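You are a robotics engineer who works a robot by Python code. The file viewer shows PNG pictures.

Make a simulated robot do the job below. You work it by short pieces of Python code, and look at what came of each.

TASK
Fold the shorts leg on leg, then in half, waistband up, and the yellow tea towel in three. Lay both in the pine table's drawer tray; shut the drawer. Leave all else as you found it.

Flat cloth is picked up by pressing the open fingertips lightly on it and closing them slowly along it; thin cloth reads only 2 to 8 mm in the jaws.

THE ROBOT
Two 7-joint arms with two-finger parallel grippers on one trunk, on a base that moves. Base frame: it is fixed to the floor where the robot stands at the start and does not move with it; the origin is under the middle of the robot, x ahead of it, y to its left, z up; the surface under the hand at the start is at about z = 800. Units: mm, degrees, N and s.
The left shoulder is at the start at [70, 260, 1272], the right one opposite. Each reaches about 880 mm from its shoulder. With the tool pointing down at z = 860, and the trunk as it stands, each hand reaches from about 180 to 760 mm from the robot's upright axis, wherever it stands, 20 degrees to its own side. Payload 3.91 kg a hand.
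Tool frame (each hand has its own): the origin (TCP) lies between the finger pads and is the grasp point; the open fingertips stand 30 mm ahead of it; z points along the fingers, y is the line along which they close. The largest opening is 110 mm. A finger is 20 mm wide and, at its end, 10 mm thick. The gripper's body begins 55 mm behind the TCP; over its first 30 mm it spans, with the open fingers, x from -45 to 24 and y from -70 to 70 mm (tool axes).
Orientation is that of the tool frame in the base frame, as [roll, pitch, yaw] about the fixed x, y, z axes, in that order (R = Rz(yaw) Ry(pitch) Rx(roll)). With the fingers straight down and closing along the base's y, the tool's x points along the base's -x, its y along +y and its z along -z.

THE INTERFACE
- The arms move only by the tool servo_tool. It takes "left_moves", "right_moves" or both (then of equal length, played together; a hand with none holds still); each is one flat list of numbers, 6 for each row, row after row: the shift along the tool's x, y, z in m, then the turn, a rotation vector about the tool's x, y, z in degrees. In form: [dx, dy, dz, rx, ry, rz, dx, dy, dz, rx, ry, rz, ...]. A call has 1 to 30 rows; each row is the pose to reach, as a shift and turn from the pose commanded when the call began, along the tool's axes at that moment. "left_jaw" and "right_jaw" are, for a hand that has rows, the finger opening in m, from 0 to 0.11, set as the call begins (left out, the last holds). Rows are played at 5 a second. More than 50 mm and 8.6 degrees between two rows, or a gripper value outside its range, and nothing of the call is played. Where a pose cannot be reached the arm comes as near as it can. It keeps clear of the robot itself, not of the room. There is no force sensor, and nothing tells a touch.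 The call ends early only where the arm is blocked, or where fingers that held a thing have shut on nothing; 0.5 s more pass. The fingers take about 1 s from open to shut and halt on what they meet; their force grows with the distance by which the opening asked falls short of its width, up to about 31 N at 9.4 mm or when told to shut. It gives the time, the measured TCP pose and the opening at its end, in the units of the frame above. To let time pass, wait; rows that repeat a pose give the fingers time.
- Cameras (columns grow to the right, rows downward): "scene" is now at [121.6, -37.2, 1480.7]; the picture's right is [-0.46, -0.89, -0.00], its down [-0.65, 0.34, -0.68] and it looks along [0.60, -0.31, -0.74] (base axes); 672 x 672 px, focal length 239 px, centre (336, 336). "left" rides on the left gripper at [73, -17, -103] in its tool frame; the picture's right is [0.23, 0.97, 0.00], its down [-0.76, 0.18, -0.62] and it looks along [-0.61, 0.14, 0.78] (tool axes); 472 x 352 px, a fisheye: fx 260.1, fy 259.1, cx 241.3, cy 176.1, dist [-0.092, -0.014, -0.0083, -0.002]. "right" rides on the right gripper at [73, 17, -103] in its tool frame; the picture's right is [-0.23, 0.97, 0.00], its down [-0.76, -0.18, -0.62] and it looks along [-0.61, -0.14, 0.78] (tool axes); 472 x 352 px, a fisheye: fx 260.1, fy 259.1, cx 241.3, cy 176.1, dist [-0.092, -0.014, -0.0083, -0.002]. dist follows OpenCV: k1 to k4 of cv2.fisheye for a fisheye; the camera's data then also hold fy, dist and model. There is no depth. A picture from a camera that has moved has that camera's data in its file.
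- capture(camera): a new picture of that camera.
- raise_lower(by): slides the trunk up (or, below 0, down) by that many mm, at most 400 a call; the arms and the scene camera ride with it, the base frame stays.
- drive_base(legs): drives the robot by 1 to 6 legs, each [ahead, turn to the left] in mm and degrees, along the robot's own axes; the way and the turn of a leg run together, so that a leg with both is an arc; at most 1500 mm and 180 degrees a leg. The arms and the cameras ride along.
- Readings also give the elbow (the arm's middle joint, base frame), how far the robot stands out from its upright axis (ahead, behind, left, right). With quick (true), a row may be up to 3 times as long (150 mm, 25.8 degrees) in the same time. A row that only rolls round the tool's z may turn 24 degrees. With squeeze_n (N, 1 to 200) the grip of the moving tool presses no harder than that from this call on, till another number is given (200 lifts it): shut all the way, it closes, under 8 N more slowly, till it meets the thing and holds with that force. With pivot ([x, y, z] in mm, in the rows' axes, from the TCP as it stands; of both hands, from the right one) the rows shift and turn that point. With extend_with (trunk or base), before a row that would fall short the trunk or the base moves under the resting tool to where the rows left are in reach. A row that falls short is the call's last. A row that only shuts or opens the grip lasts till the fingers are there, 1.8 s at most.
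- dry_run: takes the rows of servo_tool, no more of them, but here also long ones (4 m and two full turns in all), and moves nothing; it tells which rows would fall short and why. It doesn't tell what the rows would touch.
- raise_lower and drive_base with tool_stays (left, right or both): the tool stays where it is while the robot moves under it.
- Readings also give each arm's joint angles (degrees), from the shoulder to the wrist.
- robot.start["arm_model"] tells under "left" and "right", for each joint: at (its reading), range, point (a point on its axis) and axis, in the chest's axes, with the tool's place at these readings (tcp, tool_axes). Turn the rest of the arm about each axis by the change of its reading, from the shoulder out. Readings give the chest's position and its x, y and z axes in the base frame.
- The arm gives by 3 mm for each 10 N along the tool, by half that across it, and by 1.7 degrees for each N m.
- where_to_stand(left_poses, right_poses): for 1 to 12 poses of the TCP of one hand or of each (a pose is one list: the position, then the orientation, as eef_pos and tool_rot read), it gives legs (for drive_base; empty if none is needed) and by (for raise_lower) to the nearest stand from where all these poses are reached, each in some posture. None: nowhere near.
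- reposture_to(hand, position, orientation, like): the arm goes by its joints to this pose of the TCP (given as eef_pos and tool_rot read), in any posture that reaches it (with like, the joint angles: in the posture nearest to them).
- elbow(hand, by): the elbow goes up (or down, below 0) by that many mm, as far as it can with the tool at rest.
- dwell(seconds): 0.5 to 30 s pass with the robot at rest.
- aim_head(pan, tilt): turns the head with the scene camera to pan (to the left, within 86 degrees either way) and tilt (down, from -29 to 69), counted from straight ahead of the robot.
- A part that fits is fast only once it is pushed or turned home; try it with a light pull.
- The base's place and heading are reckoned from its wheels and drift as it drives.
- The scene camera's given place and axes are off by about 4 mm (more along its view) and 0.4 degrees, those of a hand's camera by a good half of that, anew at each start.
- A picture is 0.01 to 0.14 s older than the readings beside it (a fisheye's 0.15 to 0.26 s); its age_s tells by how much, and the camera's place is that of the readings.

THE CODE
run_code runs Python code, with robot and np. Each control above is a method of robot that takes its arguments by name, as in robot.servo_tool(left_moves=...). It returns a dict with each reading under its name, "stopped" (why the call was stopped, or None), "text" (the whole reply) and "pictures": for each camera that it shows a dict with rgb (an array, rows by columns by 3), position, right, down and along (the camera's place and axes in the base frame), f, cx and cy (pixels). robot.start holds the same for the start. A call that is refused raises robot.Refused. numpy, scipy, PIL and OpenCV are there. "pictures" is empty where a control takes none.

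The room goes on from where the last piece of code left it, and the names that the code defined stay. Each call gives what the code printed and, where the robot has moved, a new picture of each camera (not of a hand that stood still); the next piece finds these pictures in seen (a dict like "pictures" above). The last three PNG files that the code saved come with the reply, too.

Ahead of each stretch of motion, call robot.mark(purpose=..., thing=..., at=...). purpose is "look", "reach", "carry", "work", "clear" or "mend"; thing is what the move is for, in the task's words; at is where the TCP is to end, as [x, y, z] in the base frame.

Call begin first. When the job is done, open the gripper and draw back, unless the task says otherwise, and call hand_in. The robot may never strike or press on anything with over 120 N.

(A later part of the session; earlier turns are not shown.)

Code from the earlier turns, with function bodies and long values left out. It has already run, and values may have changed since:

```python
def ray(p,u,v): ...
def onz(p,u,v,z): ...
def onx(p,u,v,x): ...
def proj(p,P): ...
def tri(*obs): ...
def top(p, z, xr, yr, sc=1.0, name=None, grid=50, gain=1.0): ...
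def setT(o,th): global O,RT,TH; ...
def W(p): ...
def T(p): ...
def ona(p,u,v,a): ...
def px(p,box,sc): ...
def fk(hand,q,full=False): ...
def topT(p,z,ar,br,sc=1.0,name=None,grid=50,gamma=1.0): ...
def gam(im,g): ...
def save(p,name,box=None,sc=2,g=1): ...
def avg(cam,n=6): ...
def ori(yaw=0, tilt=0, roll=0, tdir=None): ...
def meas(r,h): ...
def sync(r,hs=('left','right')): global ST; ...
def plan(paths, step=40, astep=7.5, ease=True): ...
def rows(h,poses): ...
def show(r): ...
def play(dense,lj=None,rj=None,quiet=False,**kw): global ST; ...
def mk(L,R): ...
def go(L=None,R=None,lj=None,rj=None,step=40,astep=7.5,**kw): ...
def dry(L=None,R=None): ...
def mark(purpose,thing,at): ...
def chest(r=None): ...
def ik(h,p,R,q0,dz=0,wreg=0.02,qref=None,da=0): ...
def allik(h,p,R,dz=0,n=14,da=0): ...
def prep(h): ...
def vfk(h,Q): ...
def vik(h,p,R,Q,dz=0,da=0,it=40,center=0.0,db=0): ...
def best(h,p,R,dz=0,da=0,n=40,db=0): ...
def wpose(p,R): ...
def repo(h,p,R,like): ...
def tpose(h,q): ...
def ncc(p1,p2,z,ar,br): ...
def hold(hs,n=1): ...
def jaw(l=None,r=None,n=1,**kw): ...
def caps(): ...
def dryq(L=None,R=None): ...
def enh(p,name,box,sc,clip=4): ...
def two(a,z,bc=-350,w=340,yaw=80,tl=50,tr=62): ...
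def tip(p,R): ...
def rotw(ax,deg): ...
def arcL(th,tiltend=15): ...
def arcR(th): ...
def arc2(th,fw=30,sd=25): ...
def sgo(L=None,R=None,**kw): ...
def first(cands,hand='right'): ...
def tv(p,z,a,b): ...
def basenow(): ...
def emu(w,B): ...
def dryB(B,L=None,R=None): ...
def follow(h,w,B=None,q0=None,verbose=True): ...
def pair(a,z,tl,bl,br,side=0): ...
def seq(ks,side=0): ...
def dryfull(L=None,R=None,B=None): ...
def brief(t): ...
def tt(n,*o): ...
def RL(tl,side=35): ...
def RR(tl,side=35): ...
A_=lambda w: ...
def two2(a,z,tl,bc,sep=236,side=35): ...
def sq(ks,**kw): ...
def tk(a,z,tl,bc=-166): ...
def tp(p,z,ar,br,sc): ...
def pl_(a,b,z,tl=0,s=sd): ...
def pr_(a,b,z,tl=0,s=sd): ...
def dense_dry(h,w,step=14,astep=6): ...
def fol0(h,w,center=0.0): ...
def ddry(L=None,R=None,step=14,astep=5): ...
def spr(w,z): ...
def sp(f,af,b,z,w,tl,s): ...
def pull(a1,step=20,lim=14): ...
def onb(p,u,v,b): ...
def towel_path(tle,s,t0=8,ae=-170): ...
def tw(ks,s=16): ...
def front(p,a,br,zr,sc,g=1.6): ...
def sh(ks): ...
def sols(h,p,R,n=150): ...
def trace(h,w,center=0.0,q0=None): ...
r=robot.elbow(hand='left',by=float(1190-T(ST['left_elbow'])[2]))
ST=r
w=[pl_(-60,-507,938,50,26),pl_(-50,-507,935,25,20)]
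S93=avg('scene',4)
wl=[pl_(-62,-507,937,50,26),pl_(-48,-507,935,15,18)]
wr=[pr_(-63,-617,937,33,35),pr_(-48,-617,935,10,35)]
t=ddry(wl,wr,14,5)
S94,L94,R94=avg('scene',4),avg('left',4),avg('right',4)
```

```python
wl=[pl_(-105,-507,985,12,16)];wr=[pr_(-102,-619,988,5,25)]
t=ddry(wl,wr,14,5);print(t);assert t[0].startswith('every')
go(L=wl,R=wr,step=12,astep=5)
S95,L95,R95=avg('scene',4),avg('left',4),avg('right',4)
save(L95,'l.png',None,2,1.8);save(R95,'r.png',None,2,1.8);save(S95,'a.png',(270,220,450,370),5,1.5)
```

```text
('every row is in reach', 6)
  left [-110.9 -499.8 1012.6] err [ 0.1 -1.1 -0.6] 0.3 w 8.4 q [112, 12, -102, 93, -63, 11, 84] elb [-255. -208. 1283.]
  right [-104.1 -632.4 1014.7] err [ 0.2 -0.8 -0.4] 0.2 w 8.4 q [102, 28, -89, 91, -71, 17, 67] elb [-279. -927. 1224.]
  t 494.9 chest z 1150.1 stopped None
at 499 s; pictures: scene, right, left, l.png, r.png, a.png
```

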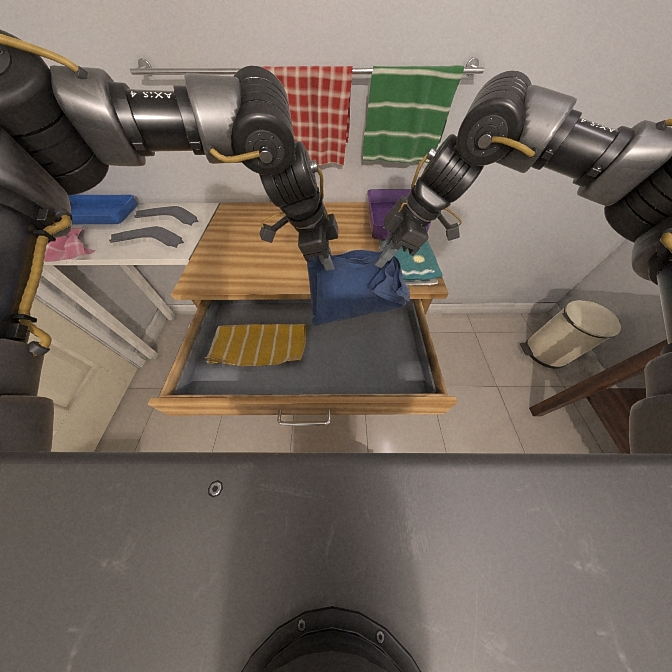

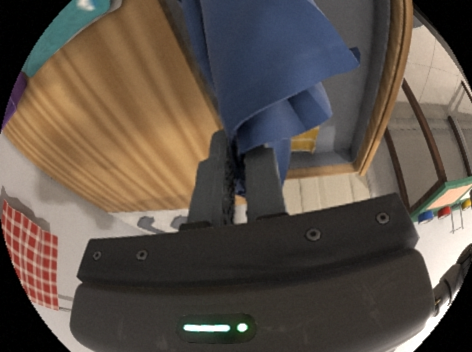

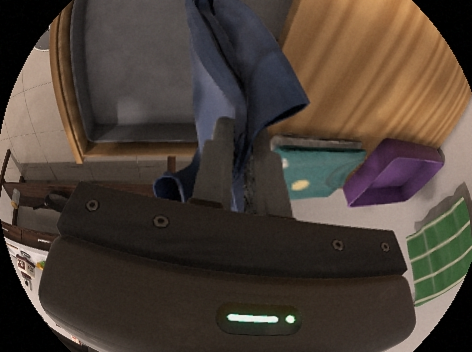

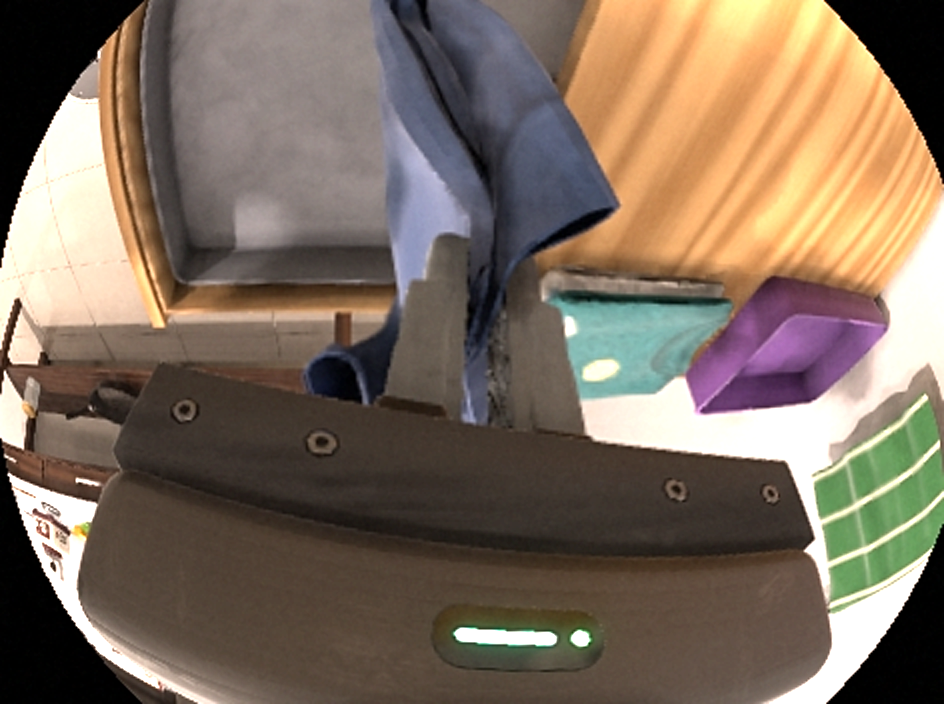

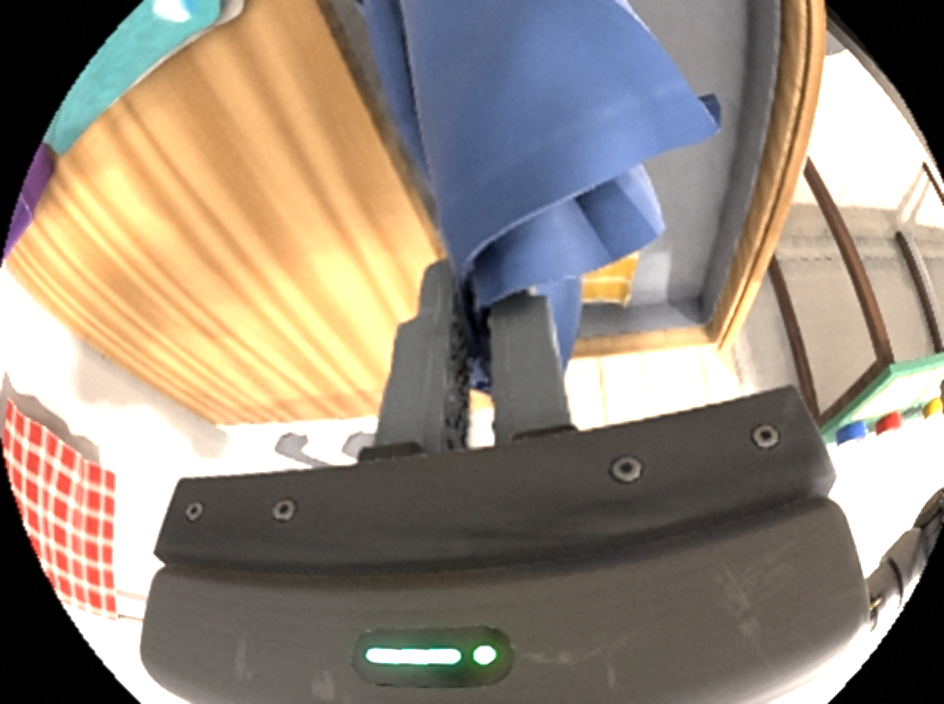

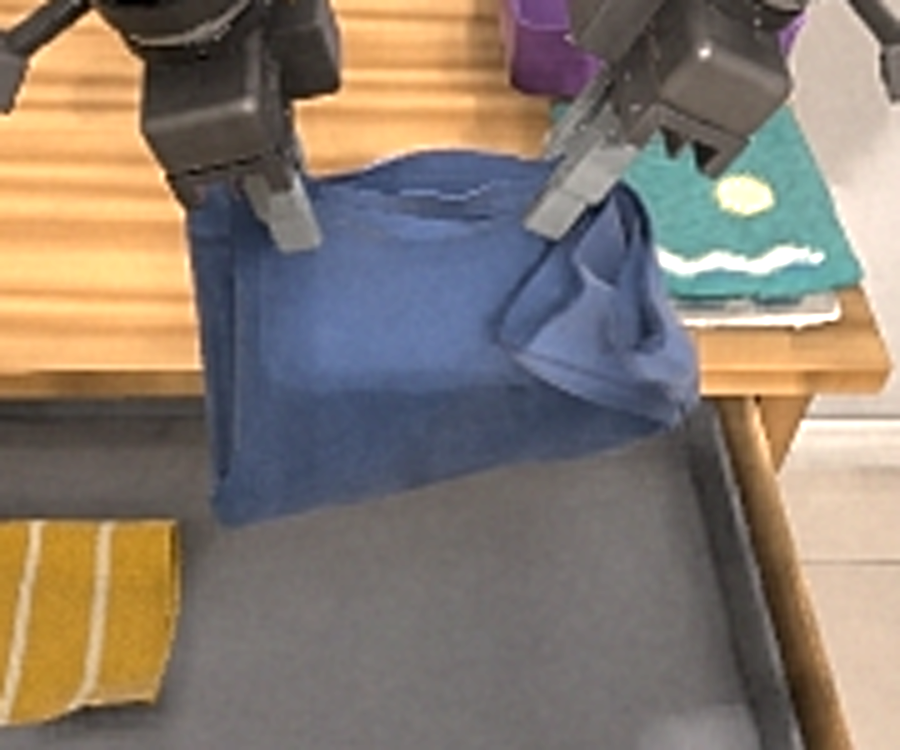

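```python
fs=px(S95,(270,220),5)
print([ona(*fs(225,522),a).round() for a in(-125,-110)],[ona(*fs(660,432),a).round() for a in(-90,-70)])
def sh2(ks): return dict(L=[pl_(a+tw_,b+111,z,tl_+4,17) for a,b,z,tl_,tw_ in ks],R=[pr_(a-tw_,b,z,tl_,25) for a,b,z,tl_,tw_ in ks])
k1=[(-92,-620,940,6,4),(-50,-620,925,6,8),(-50,-620,908,6,8),(-90,-628,888,9,5),(-155,-665,850,13,-3),(-208,-700,816,15,-10)]
k2=[(-215,-650,772,14,-5),(-238,-595,732,12,0),(-252,-595,728,12,0)]
w=sh2(k1+k2);print(ddry(step=22,**w),fol0('left',w['L'],0.1),fol0('right',w['R'],0.1))
```

```text
[array([-125., -458.,  791.]), array([-110., -456.,  772.])] [array([ -90., -714.,  826.]), array([ -70., -723.,  804.])]
('every row is in reach', 28) ('min elbow z 1057 margin 21 err 0', [77, 17, -106, 117, -60, -38, 90]) ('min elbow z 1018 margin 16 err 0', [67, 33, -94, 118, -54, -30, 67])
at 499 s; pictures: scene
```

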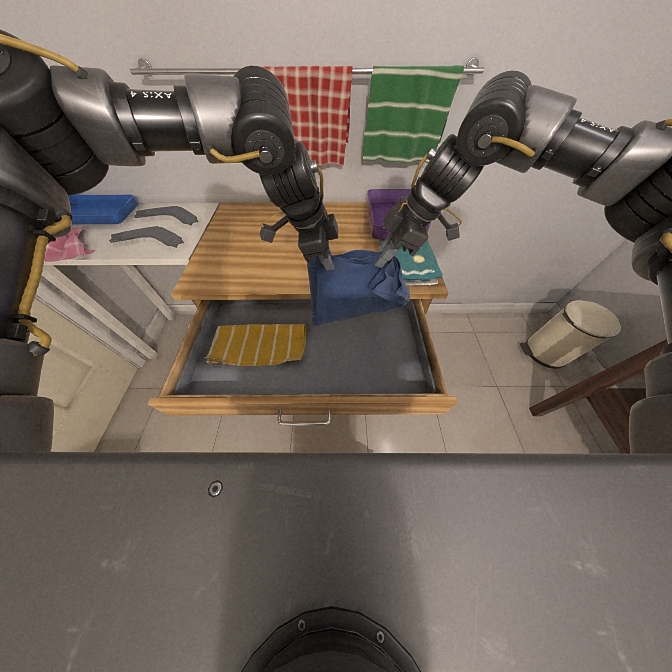

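```python
k1=[(-92,-612,940,6,4),(-50,-608,926,6,8),(-50,-608,909,6,8),(-90,-620,888,9,5),(-155,-662,850,13,-3),(-206,-698,818,15,-10)]
go(step=[16,12,9,12,16,16],**sh2(k1))
S96,L96,R96=avg('scene',4),avg('left',4),avg('right',4)
save(L96,'l.png',None,2,1.8);save(R96,'r.png',None,2,1.8);save(S96,'a.png',(280,270,460,410),5,1.6)
```

```text
left [-225.4 -579.9  844.3] err [-0.  -1.7 -0.8] 0.1 w 8.4 q [94, -1, -109, 108, -60, -25, 104] elb [-232. -295. 1171.]
  right [-203.2 -710.6  844. ] err [-0.2  0.1 -0.3] 0.6 w 8.4 q [81, 48, -94, 120, -54, -13, 60] elb [ -352. -1039.  1108.]
  t 505.0 chest z 1151.2 stopped None
at 506 s; pictures: scene, right, left, l.png, r.png, a.png
```

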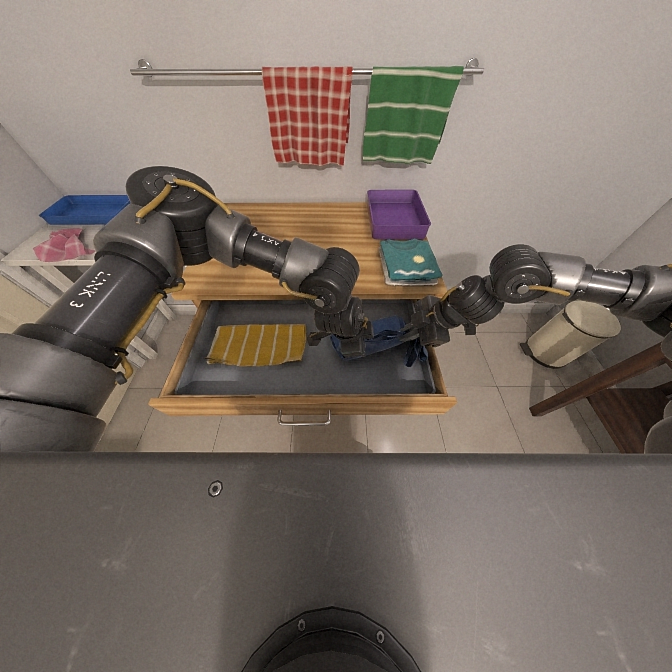

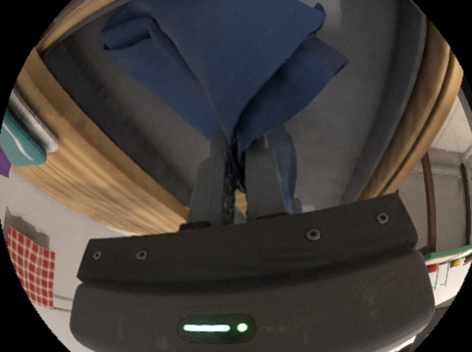

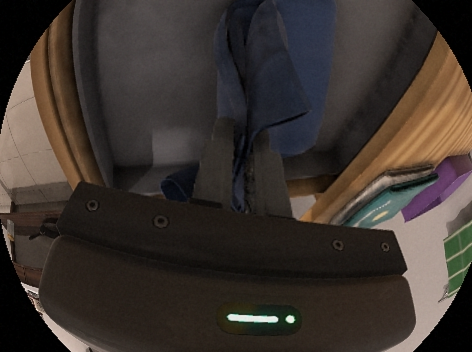

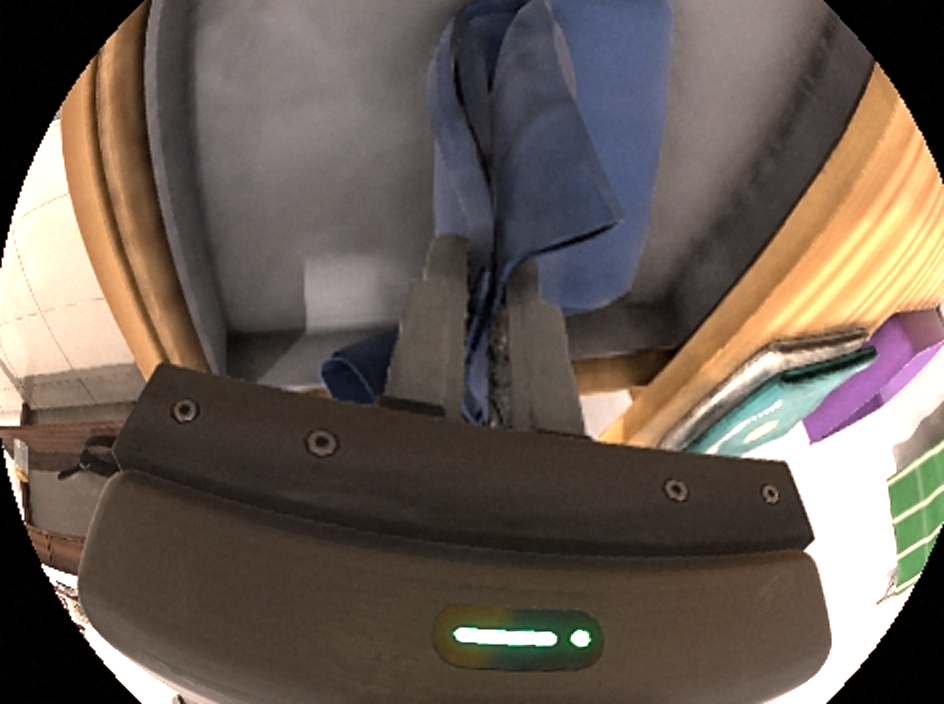

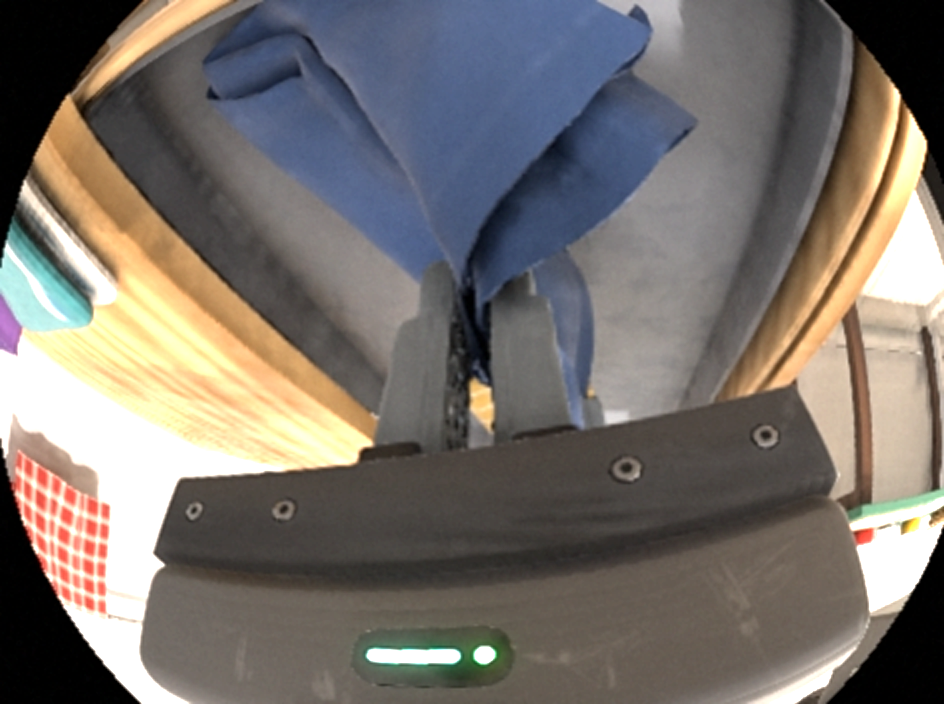

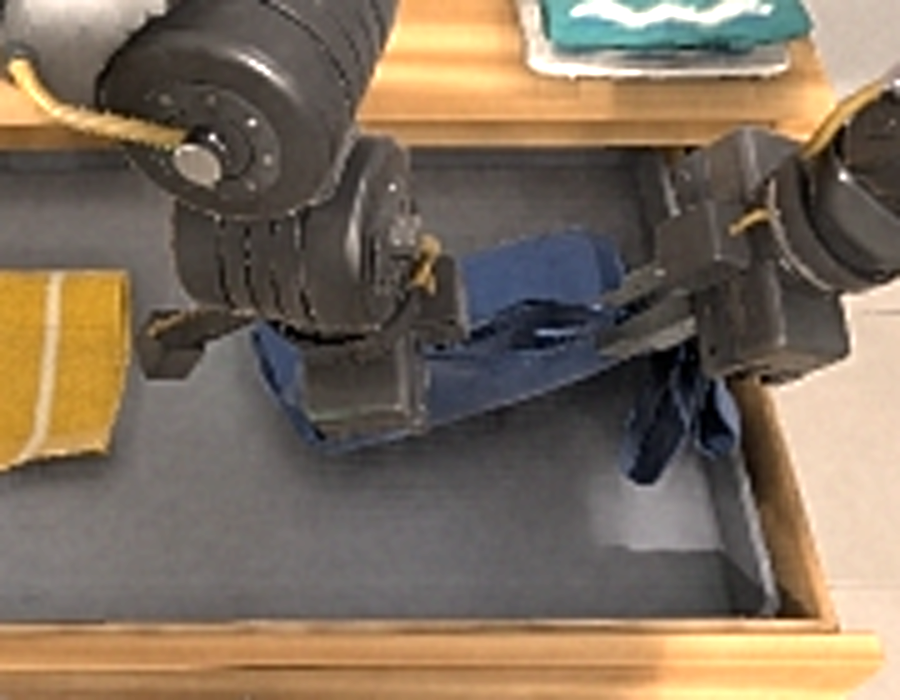

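```python
fs=px(S96,(280,270),5);fr=px(R96,(0,0),2);fl=px(L96,(0,0),2)
tt('inner',fs(640,482),fr(697,122));tt('inner l',fl(322,368),fr(697,122));tt('outer',fs(718,458),fr(645,15))
for uv in[(255,335),(330,450),(580,232),(615,245)]: print(uv,T(onz(*fs(*uv),715)).round())
for uv in[(672,20),(632,290)]: print(uv,T(onz(*fl(*uv),715)).round())
```

```text
inner [-259.5 -715.4  769.7] [2.8, 2.8]
inner l [-262.1 -715.6  767.4] [0.0, 0.0]
outer [-244.8 -759.1  772.4] [0.4, 0.4]
(255, 335) [-117. -504.  715.]
(330, 450) [-203. -549.  715.]
(580, 232) [ -35. -728.  715.]
(615, 245) [ -47. -751.  715.]
(672, 20) [-109. -520.  715.]
(632, 290) [ -34. -734.  715.]
at 506 s; pictures: none, as the robot has not moved
```

```python
mark('mend','shorts',[-200,-625,790])
k0=[(-165,-685,868,12,-4),(-110,-665,925,8,4),(-44,-655,928,4,12)]
w=sh2(k0);t=ddry(step=18,**w);assert t[0].startswith('every')
go(step=[16,18,12],**w)
S97,L97,R97=avg('scene',4),avg('left',4),avg('right',4)
save(L97,'l.png',None,2,1.8);save(R97,'r.png',None,2,1.8);save(S97,'a.png',(280,230,460,370),5,1.6)
```

```text
left [ -36.1 -536.4  956. ] err [-0.1 -1.1 -0.4] 0.2 w 8.4 q [104, 1, -109, 63, -59, 20, 69] elb [-239. -284. 1233.]
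  right [ -57.4 -667.1  955.5] err [0.5 0.6 0.4] 0.3 w 8.4 q [97, 26, -94, 77, -68, 19, 53] elb [-271. -920. 1192.]
  t 509.8 chest z 1150.6 stopped None
at 512 s; pictures: scene, right, left, l.png, r.png, a.png
```

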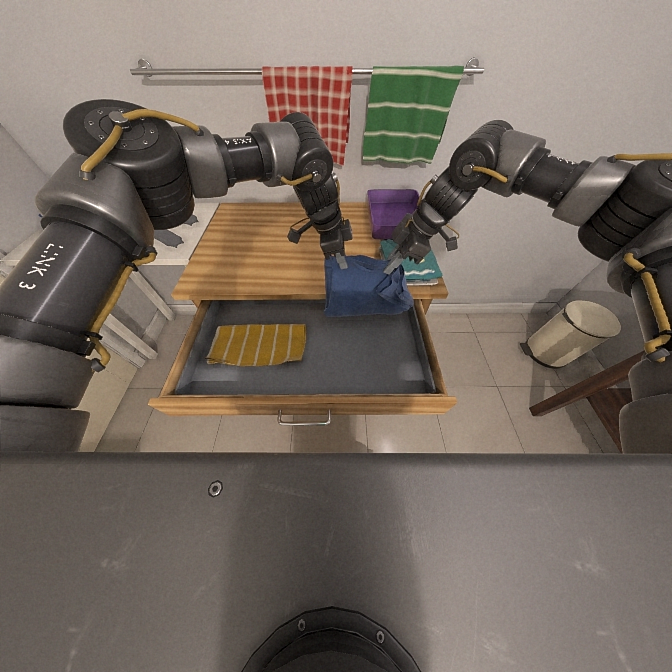

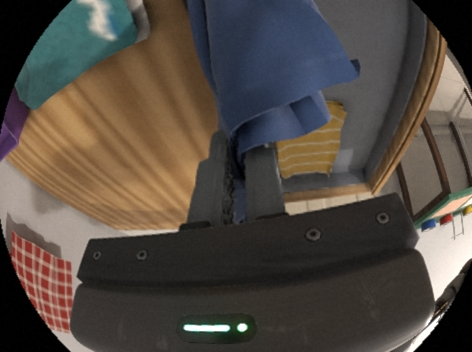

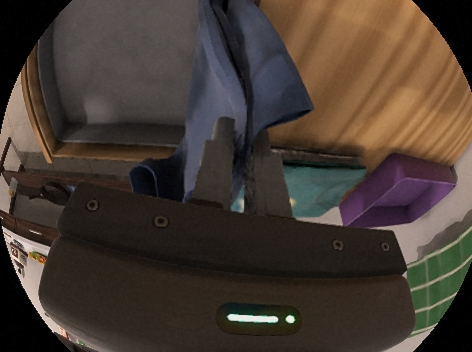

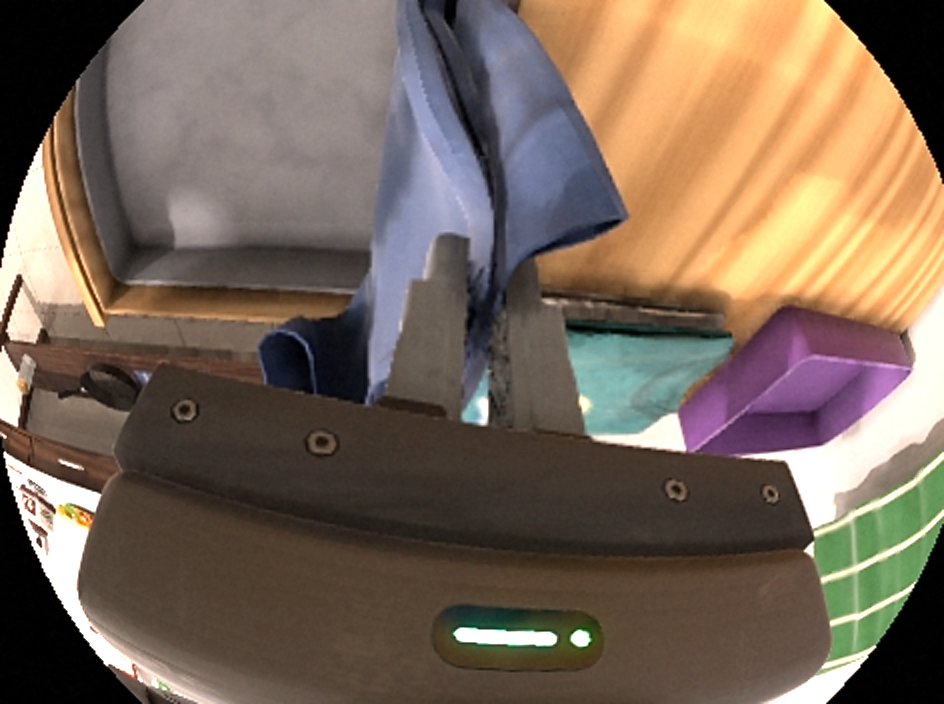

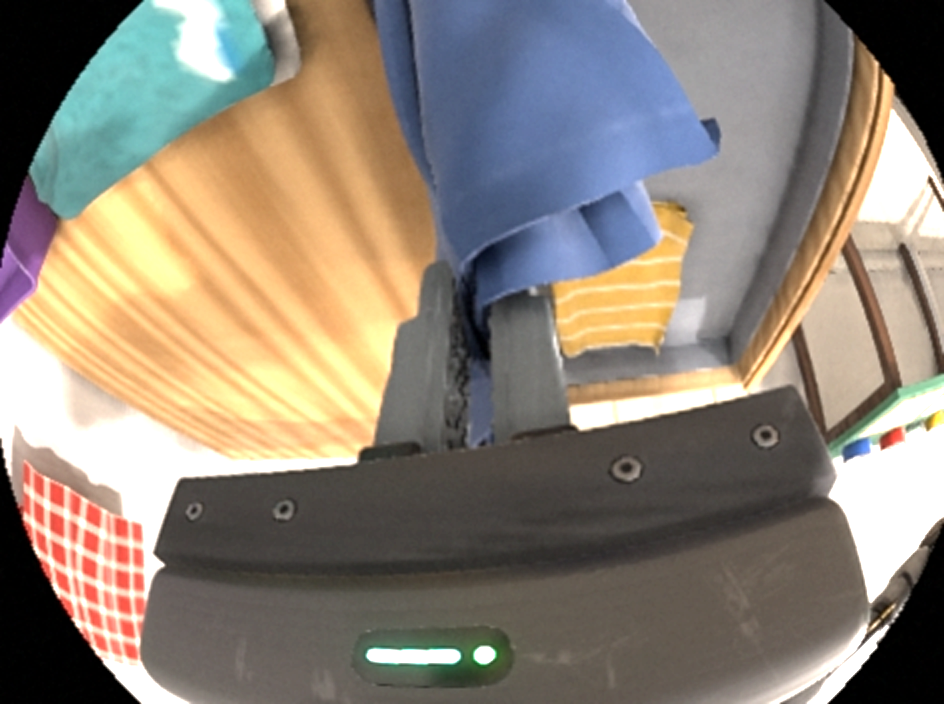

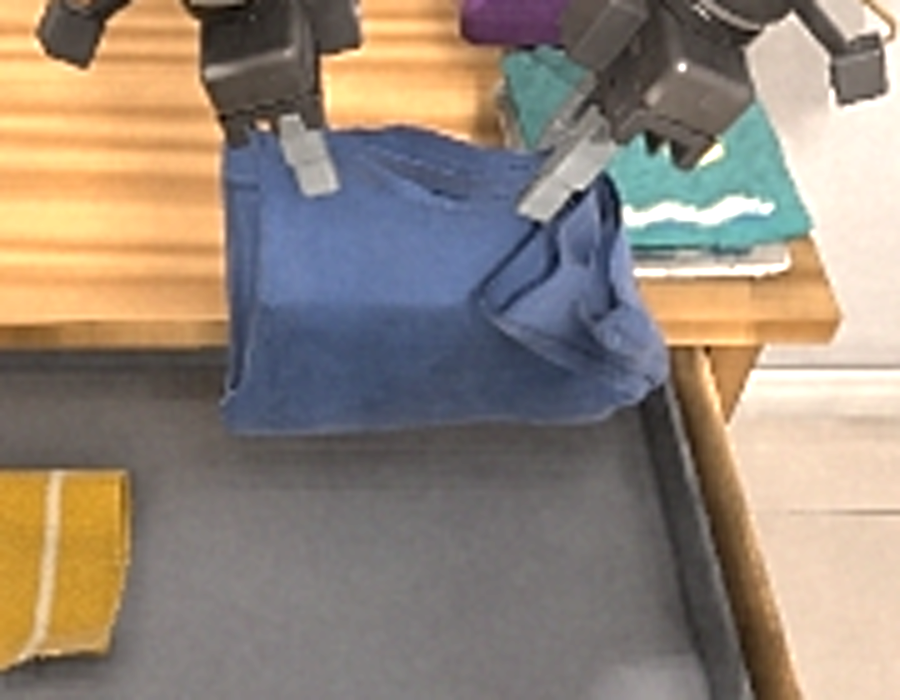

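```python
k1=[(-44,-648,910,4,12),(-76,-652,885,8,9),(-136,-664,825,14,4),(-186,-676,775,20,1),(-208,-680,748,24,0)]
w=sh2(k1);t=ddry(step=15,**w);print(t,fol0('left',w['L'],0.1));assert t[0].startswith('every')
go(step=[9,11,16,14,11],**w)
S98,L98,R98=avg('scene',4),avg('left',4),avg('right',4)
save(L98,'l.png',None,2,1.8);save(R98,'r.png',None,2,1.8);save(S98,'a.png',(280,270,460,410),5,1.6)
```

```text
('every row is in reach', 22) ('min elbow z 1067 margin 22 err 0', [79, 3, -107, 107, -62, -46, 93])
  left [-222.  -560.7  773.1] err [-0.5 -0.5 -0.2] 0.2 w 8.4 q [86, -1, -117, 108, -54, -43, 99] elb [-233. -292. 1110.]
  right [-219.4 -693.   772.7] err [-0.3 -0.3 -0.1] 0.1 w 8.4 q [70, 48, -98, 121, -39, -31, 47] elb [ -365. -1037.  1049.]
  t 517.4 chest z 1149.1 stopped None
at 517 s; pictures: scene, right, left, l.png, r.png, a.png
```

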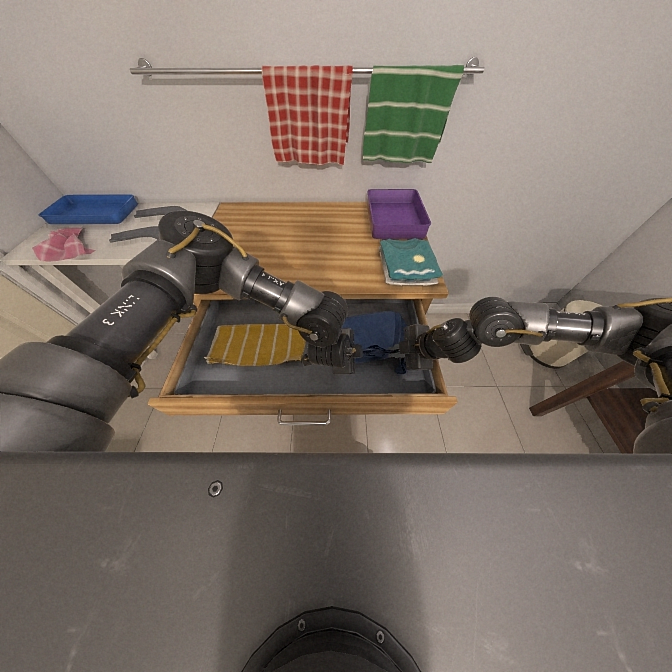

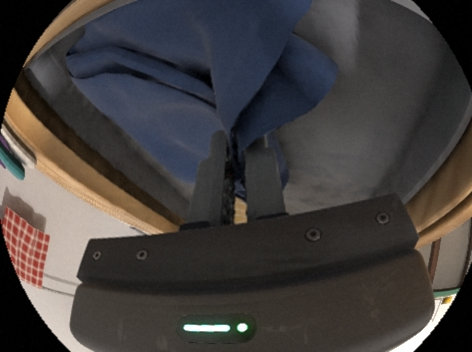

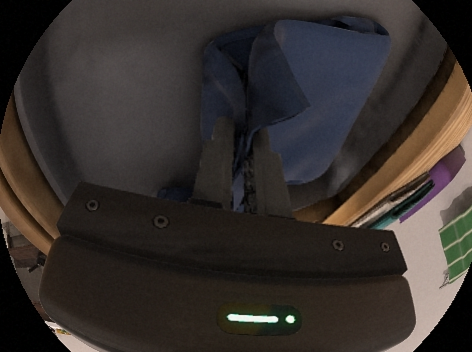

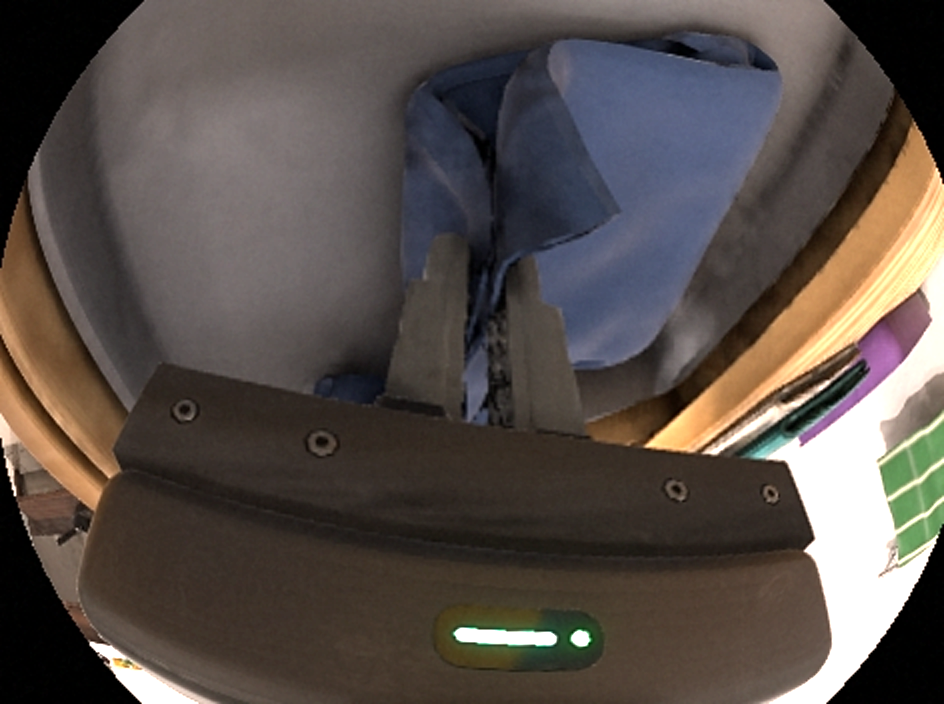

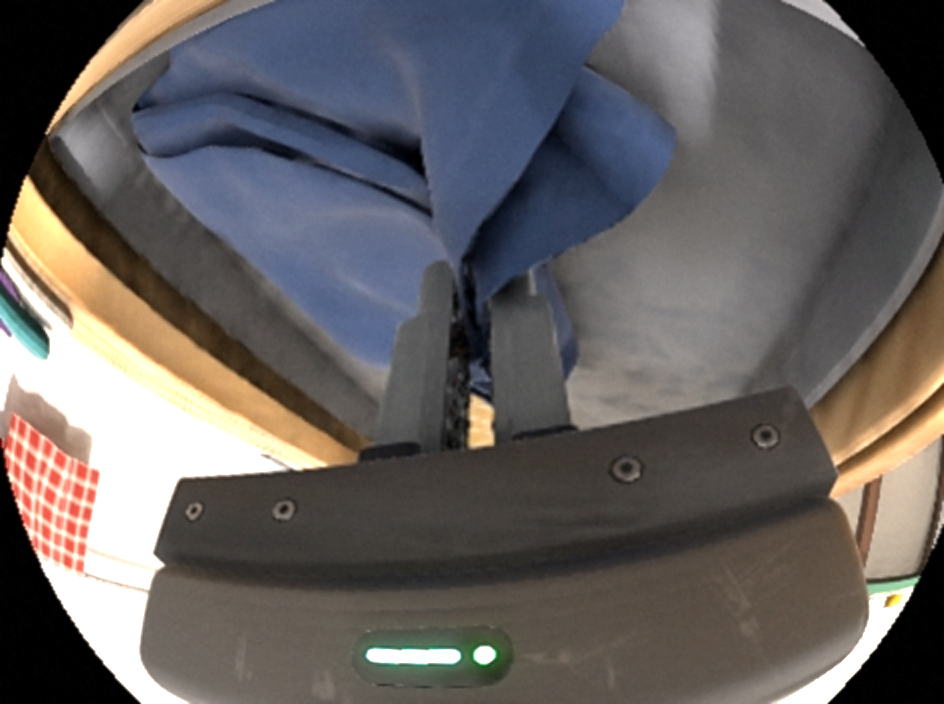

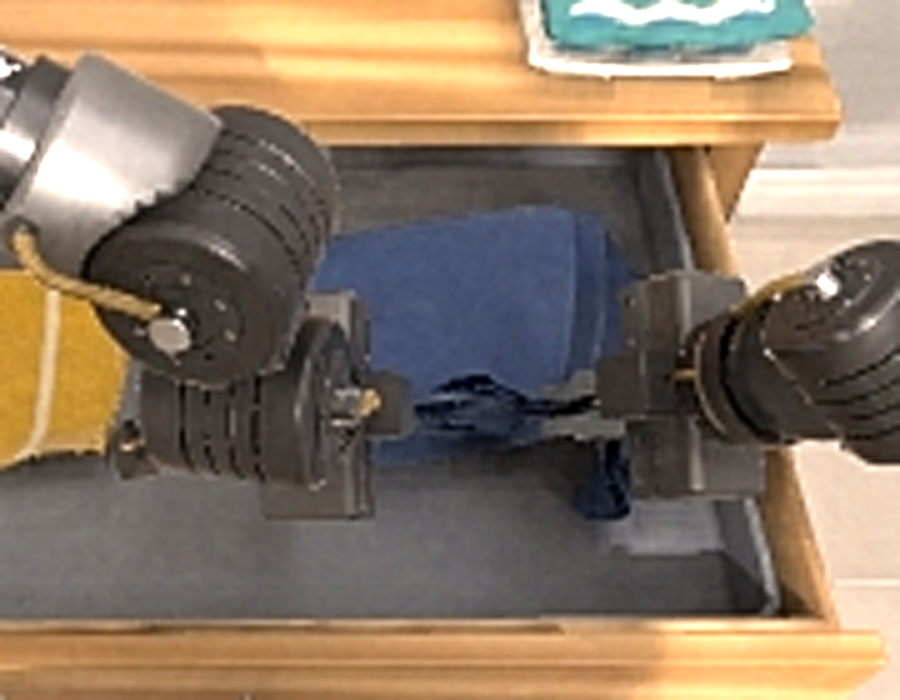

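```python
mark('carry','shorts',[-240,-545,755])
k2=[(-212,-655,738,27,0),(-218,-625,732,28,0),(-226,-598,730,28,0)]
w=sh2(k2);t=ddry(step=15,**w);print(t,fol0('left',w['L'],0.1));assert t[0].startswith('every')
go(step=10,**w)
S99,L99,R99=avg('scene',4),avg('left',4),avg('right',4)
save(L99,'l.png',None,2,1.8);save(R99,'r.png',None,2,1.8);save(S99,'a.png',(280,270,460,410),5,1.6)
```

```text
('every row is in reach', 7) ('min elbow z 1032 margin 24 err 0', [73, 16, -108, 119, -60, -58, 87])
  left [-241.1 -479.   754.7] err [ 0.1 -0.7  0.4] 0.2 w 8.4 q [84, 9, -124, 119, -49, -56, 94] elb [-234. -224. 1093.]
  right [-239.1 -610.7  754.5] err [-0.3 -0.   0.5] 0.2 w 8.4 q [65, 36, -100, 121, -36, -46, 50] elb [-328. -973. 1009.]
  t 520.1 chest z 1149.8 stopped None
at 520 s; pictures: scene, right, left, l.png, r.png, a.png
```

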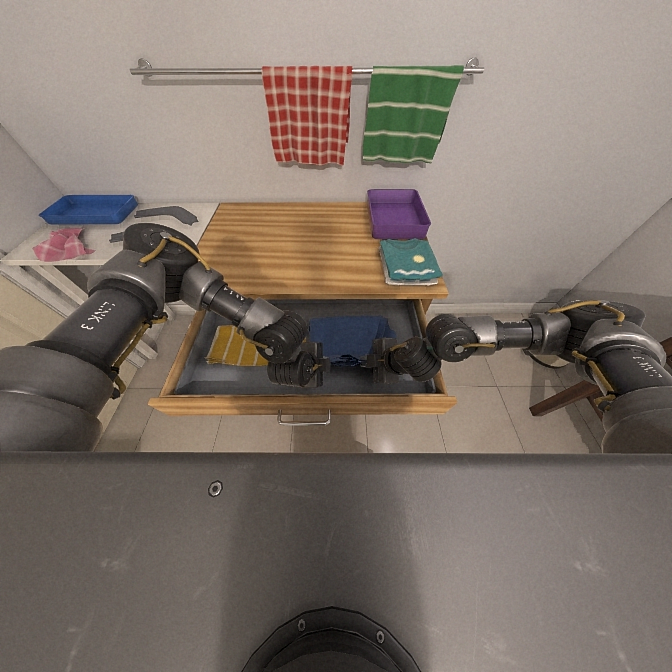

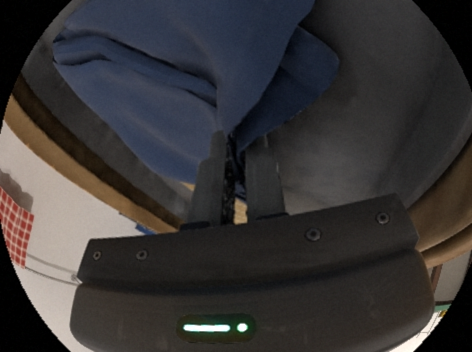

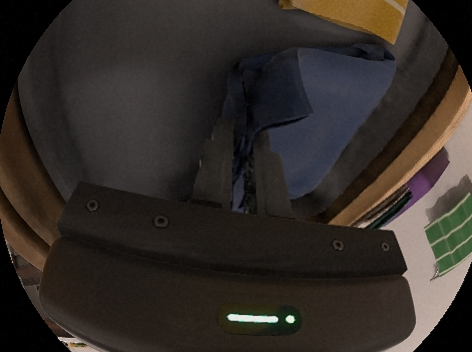

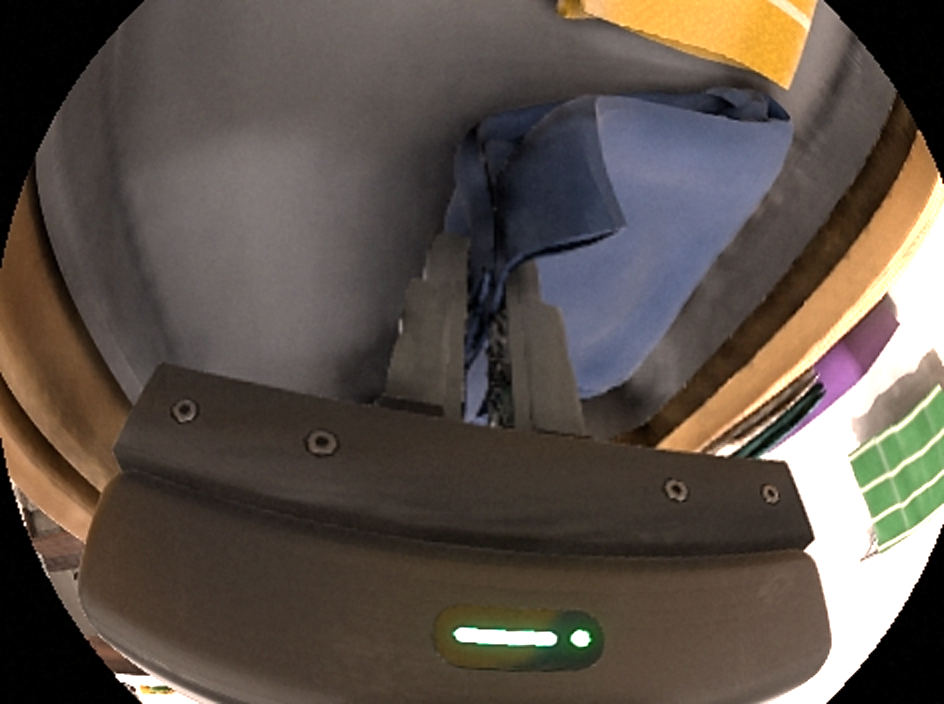

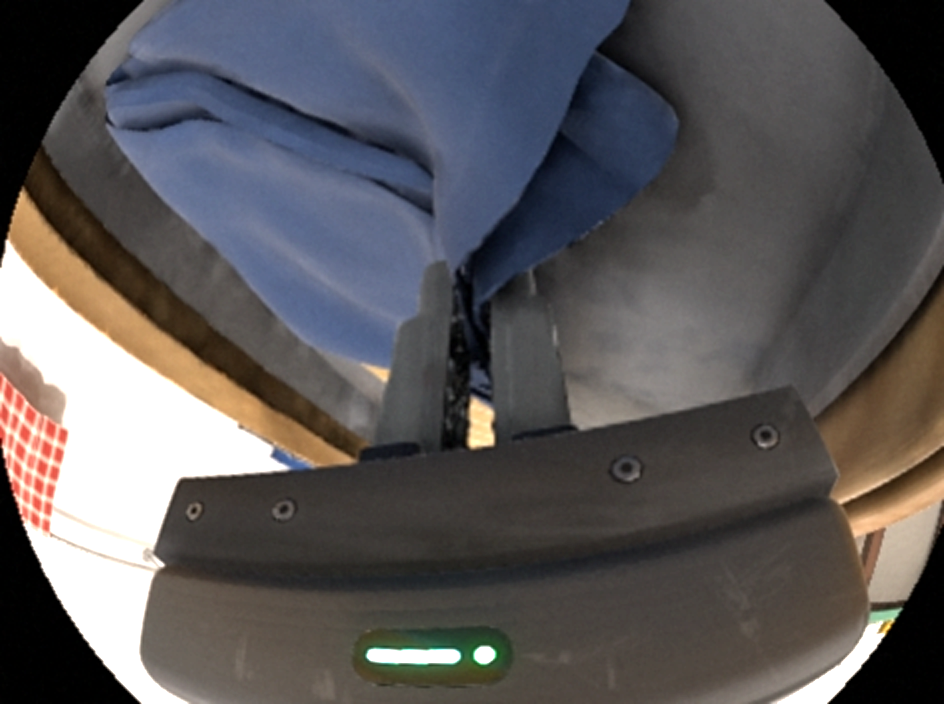

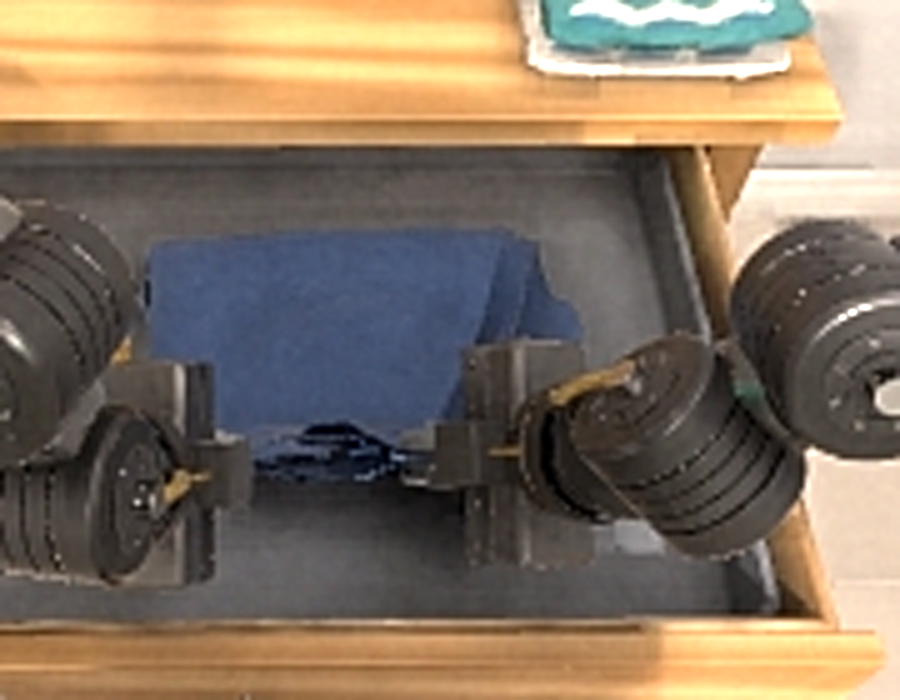

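```python
k3=[(-244,-600,728,15,0),(-268,-602,728,2,0),(-282,-603,740,-2,0),(-272,-606,800,2,0)]
w=sh2(k3);t=ddry(step=12,**w);print(t,fol0('left',w['L'],0.1));assert t[0].startswith('every')
mark('clear','shorts',[-272,-550,828])
jaw(l=30,r=30,quiet=True)
go(step=[9,9,10,20],astep=5,**w)
S100,L100,R100=avg('scene',4),avg('left',4),avg('right',4)
save(L100,'l.png',None,2,1.9);save(R100,'r.png',None,2,1.9);save(S100,'a.png',(280,270,460,410),5,1.6)
```

```text
('every row is in reach', 14) ('min elbow z 1065 margin 21 err 0', [89, 15, -104, 122, -63, -19, 102])
  left [-275.  -487.   828.6] err [-0.  -0.8  0.1] 0.2 w 30.0 q [95, 13, -114, 122, -53, -18, 104] elb [-232. -204. 1174.]
  right [-273.6 -618.9  827.3] err [-0.7 -0.2  0.1] 0.4 w 30.4 q [81, 34, -97, 124, -59, -13, 83] elb [-295. -963. 1096.]
  t 528.1 chest z 1152.4 stopped None
at 528 s; pictures: scene, right, left, l.png, r.png, a.png
```

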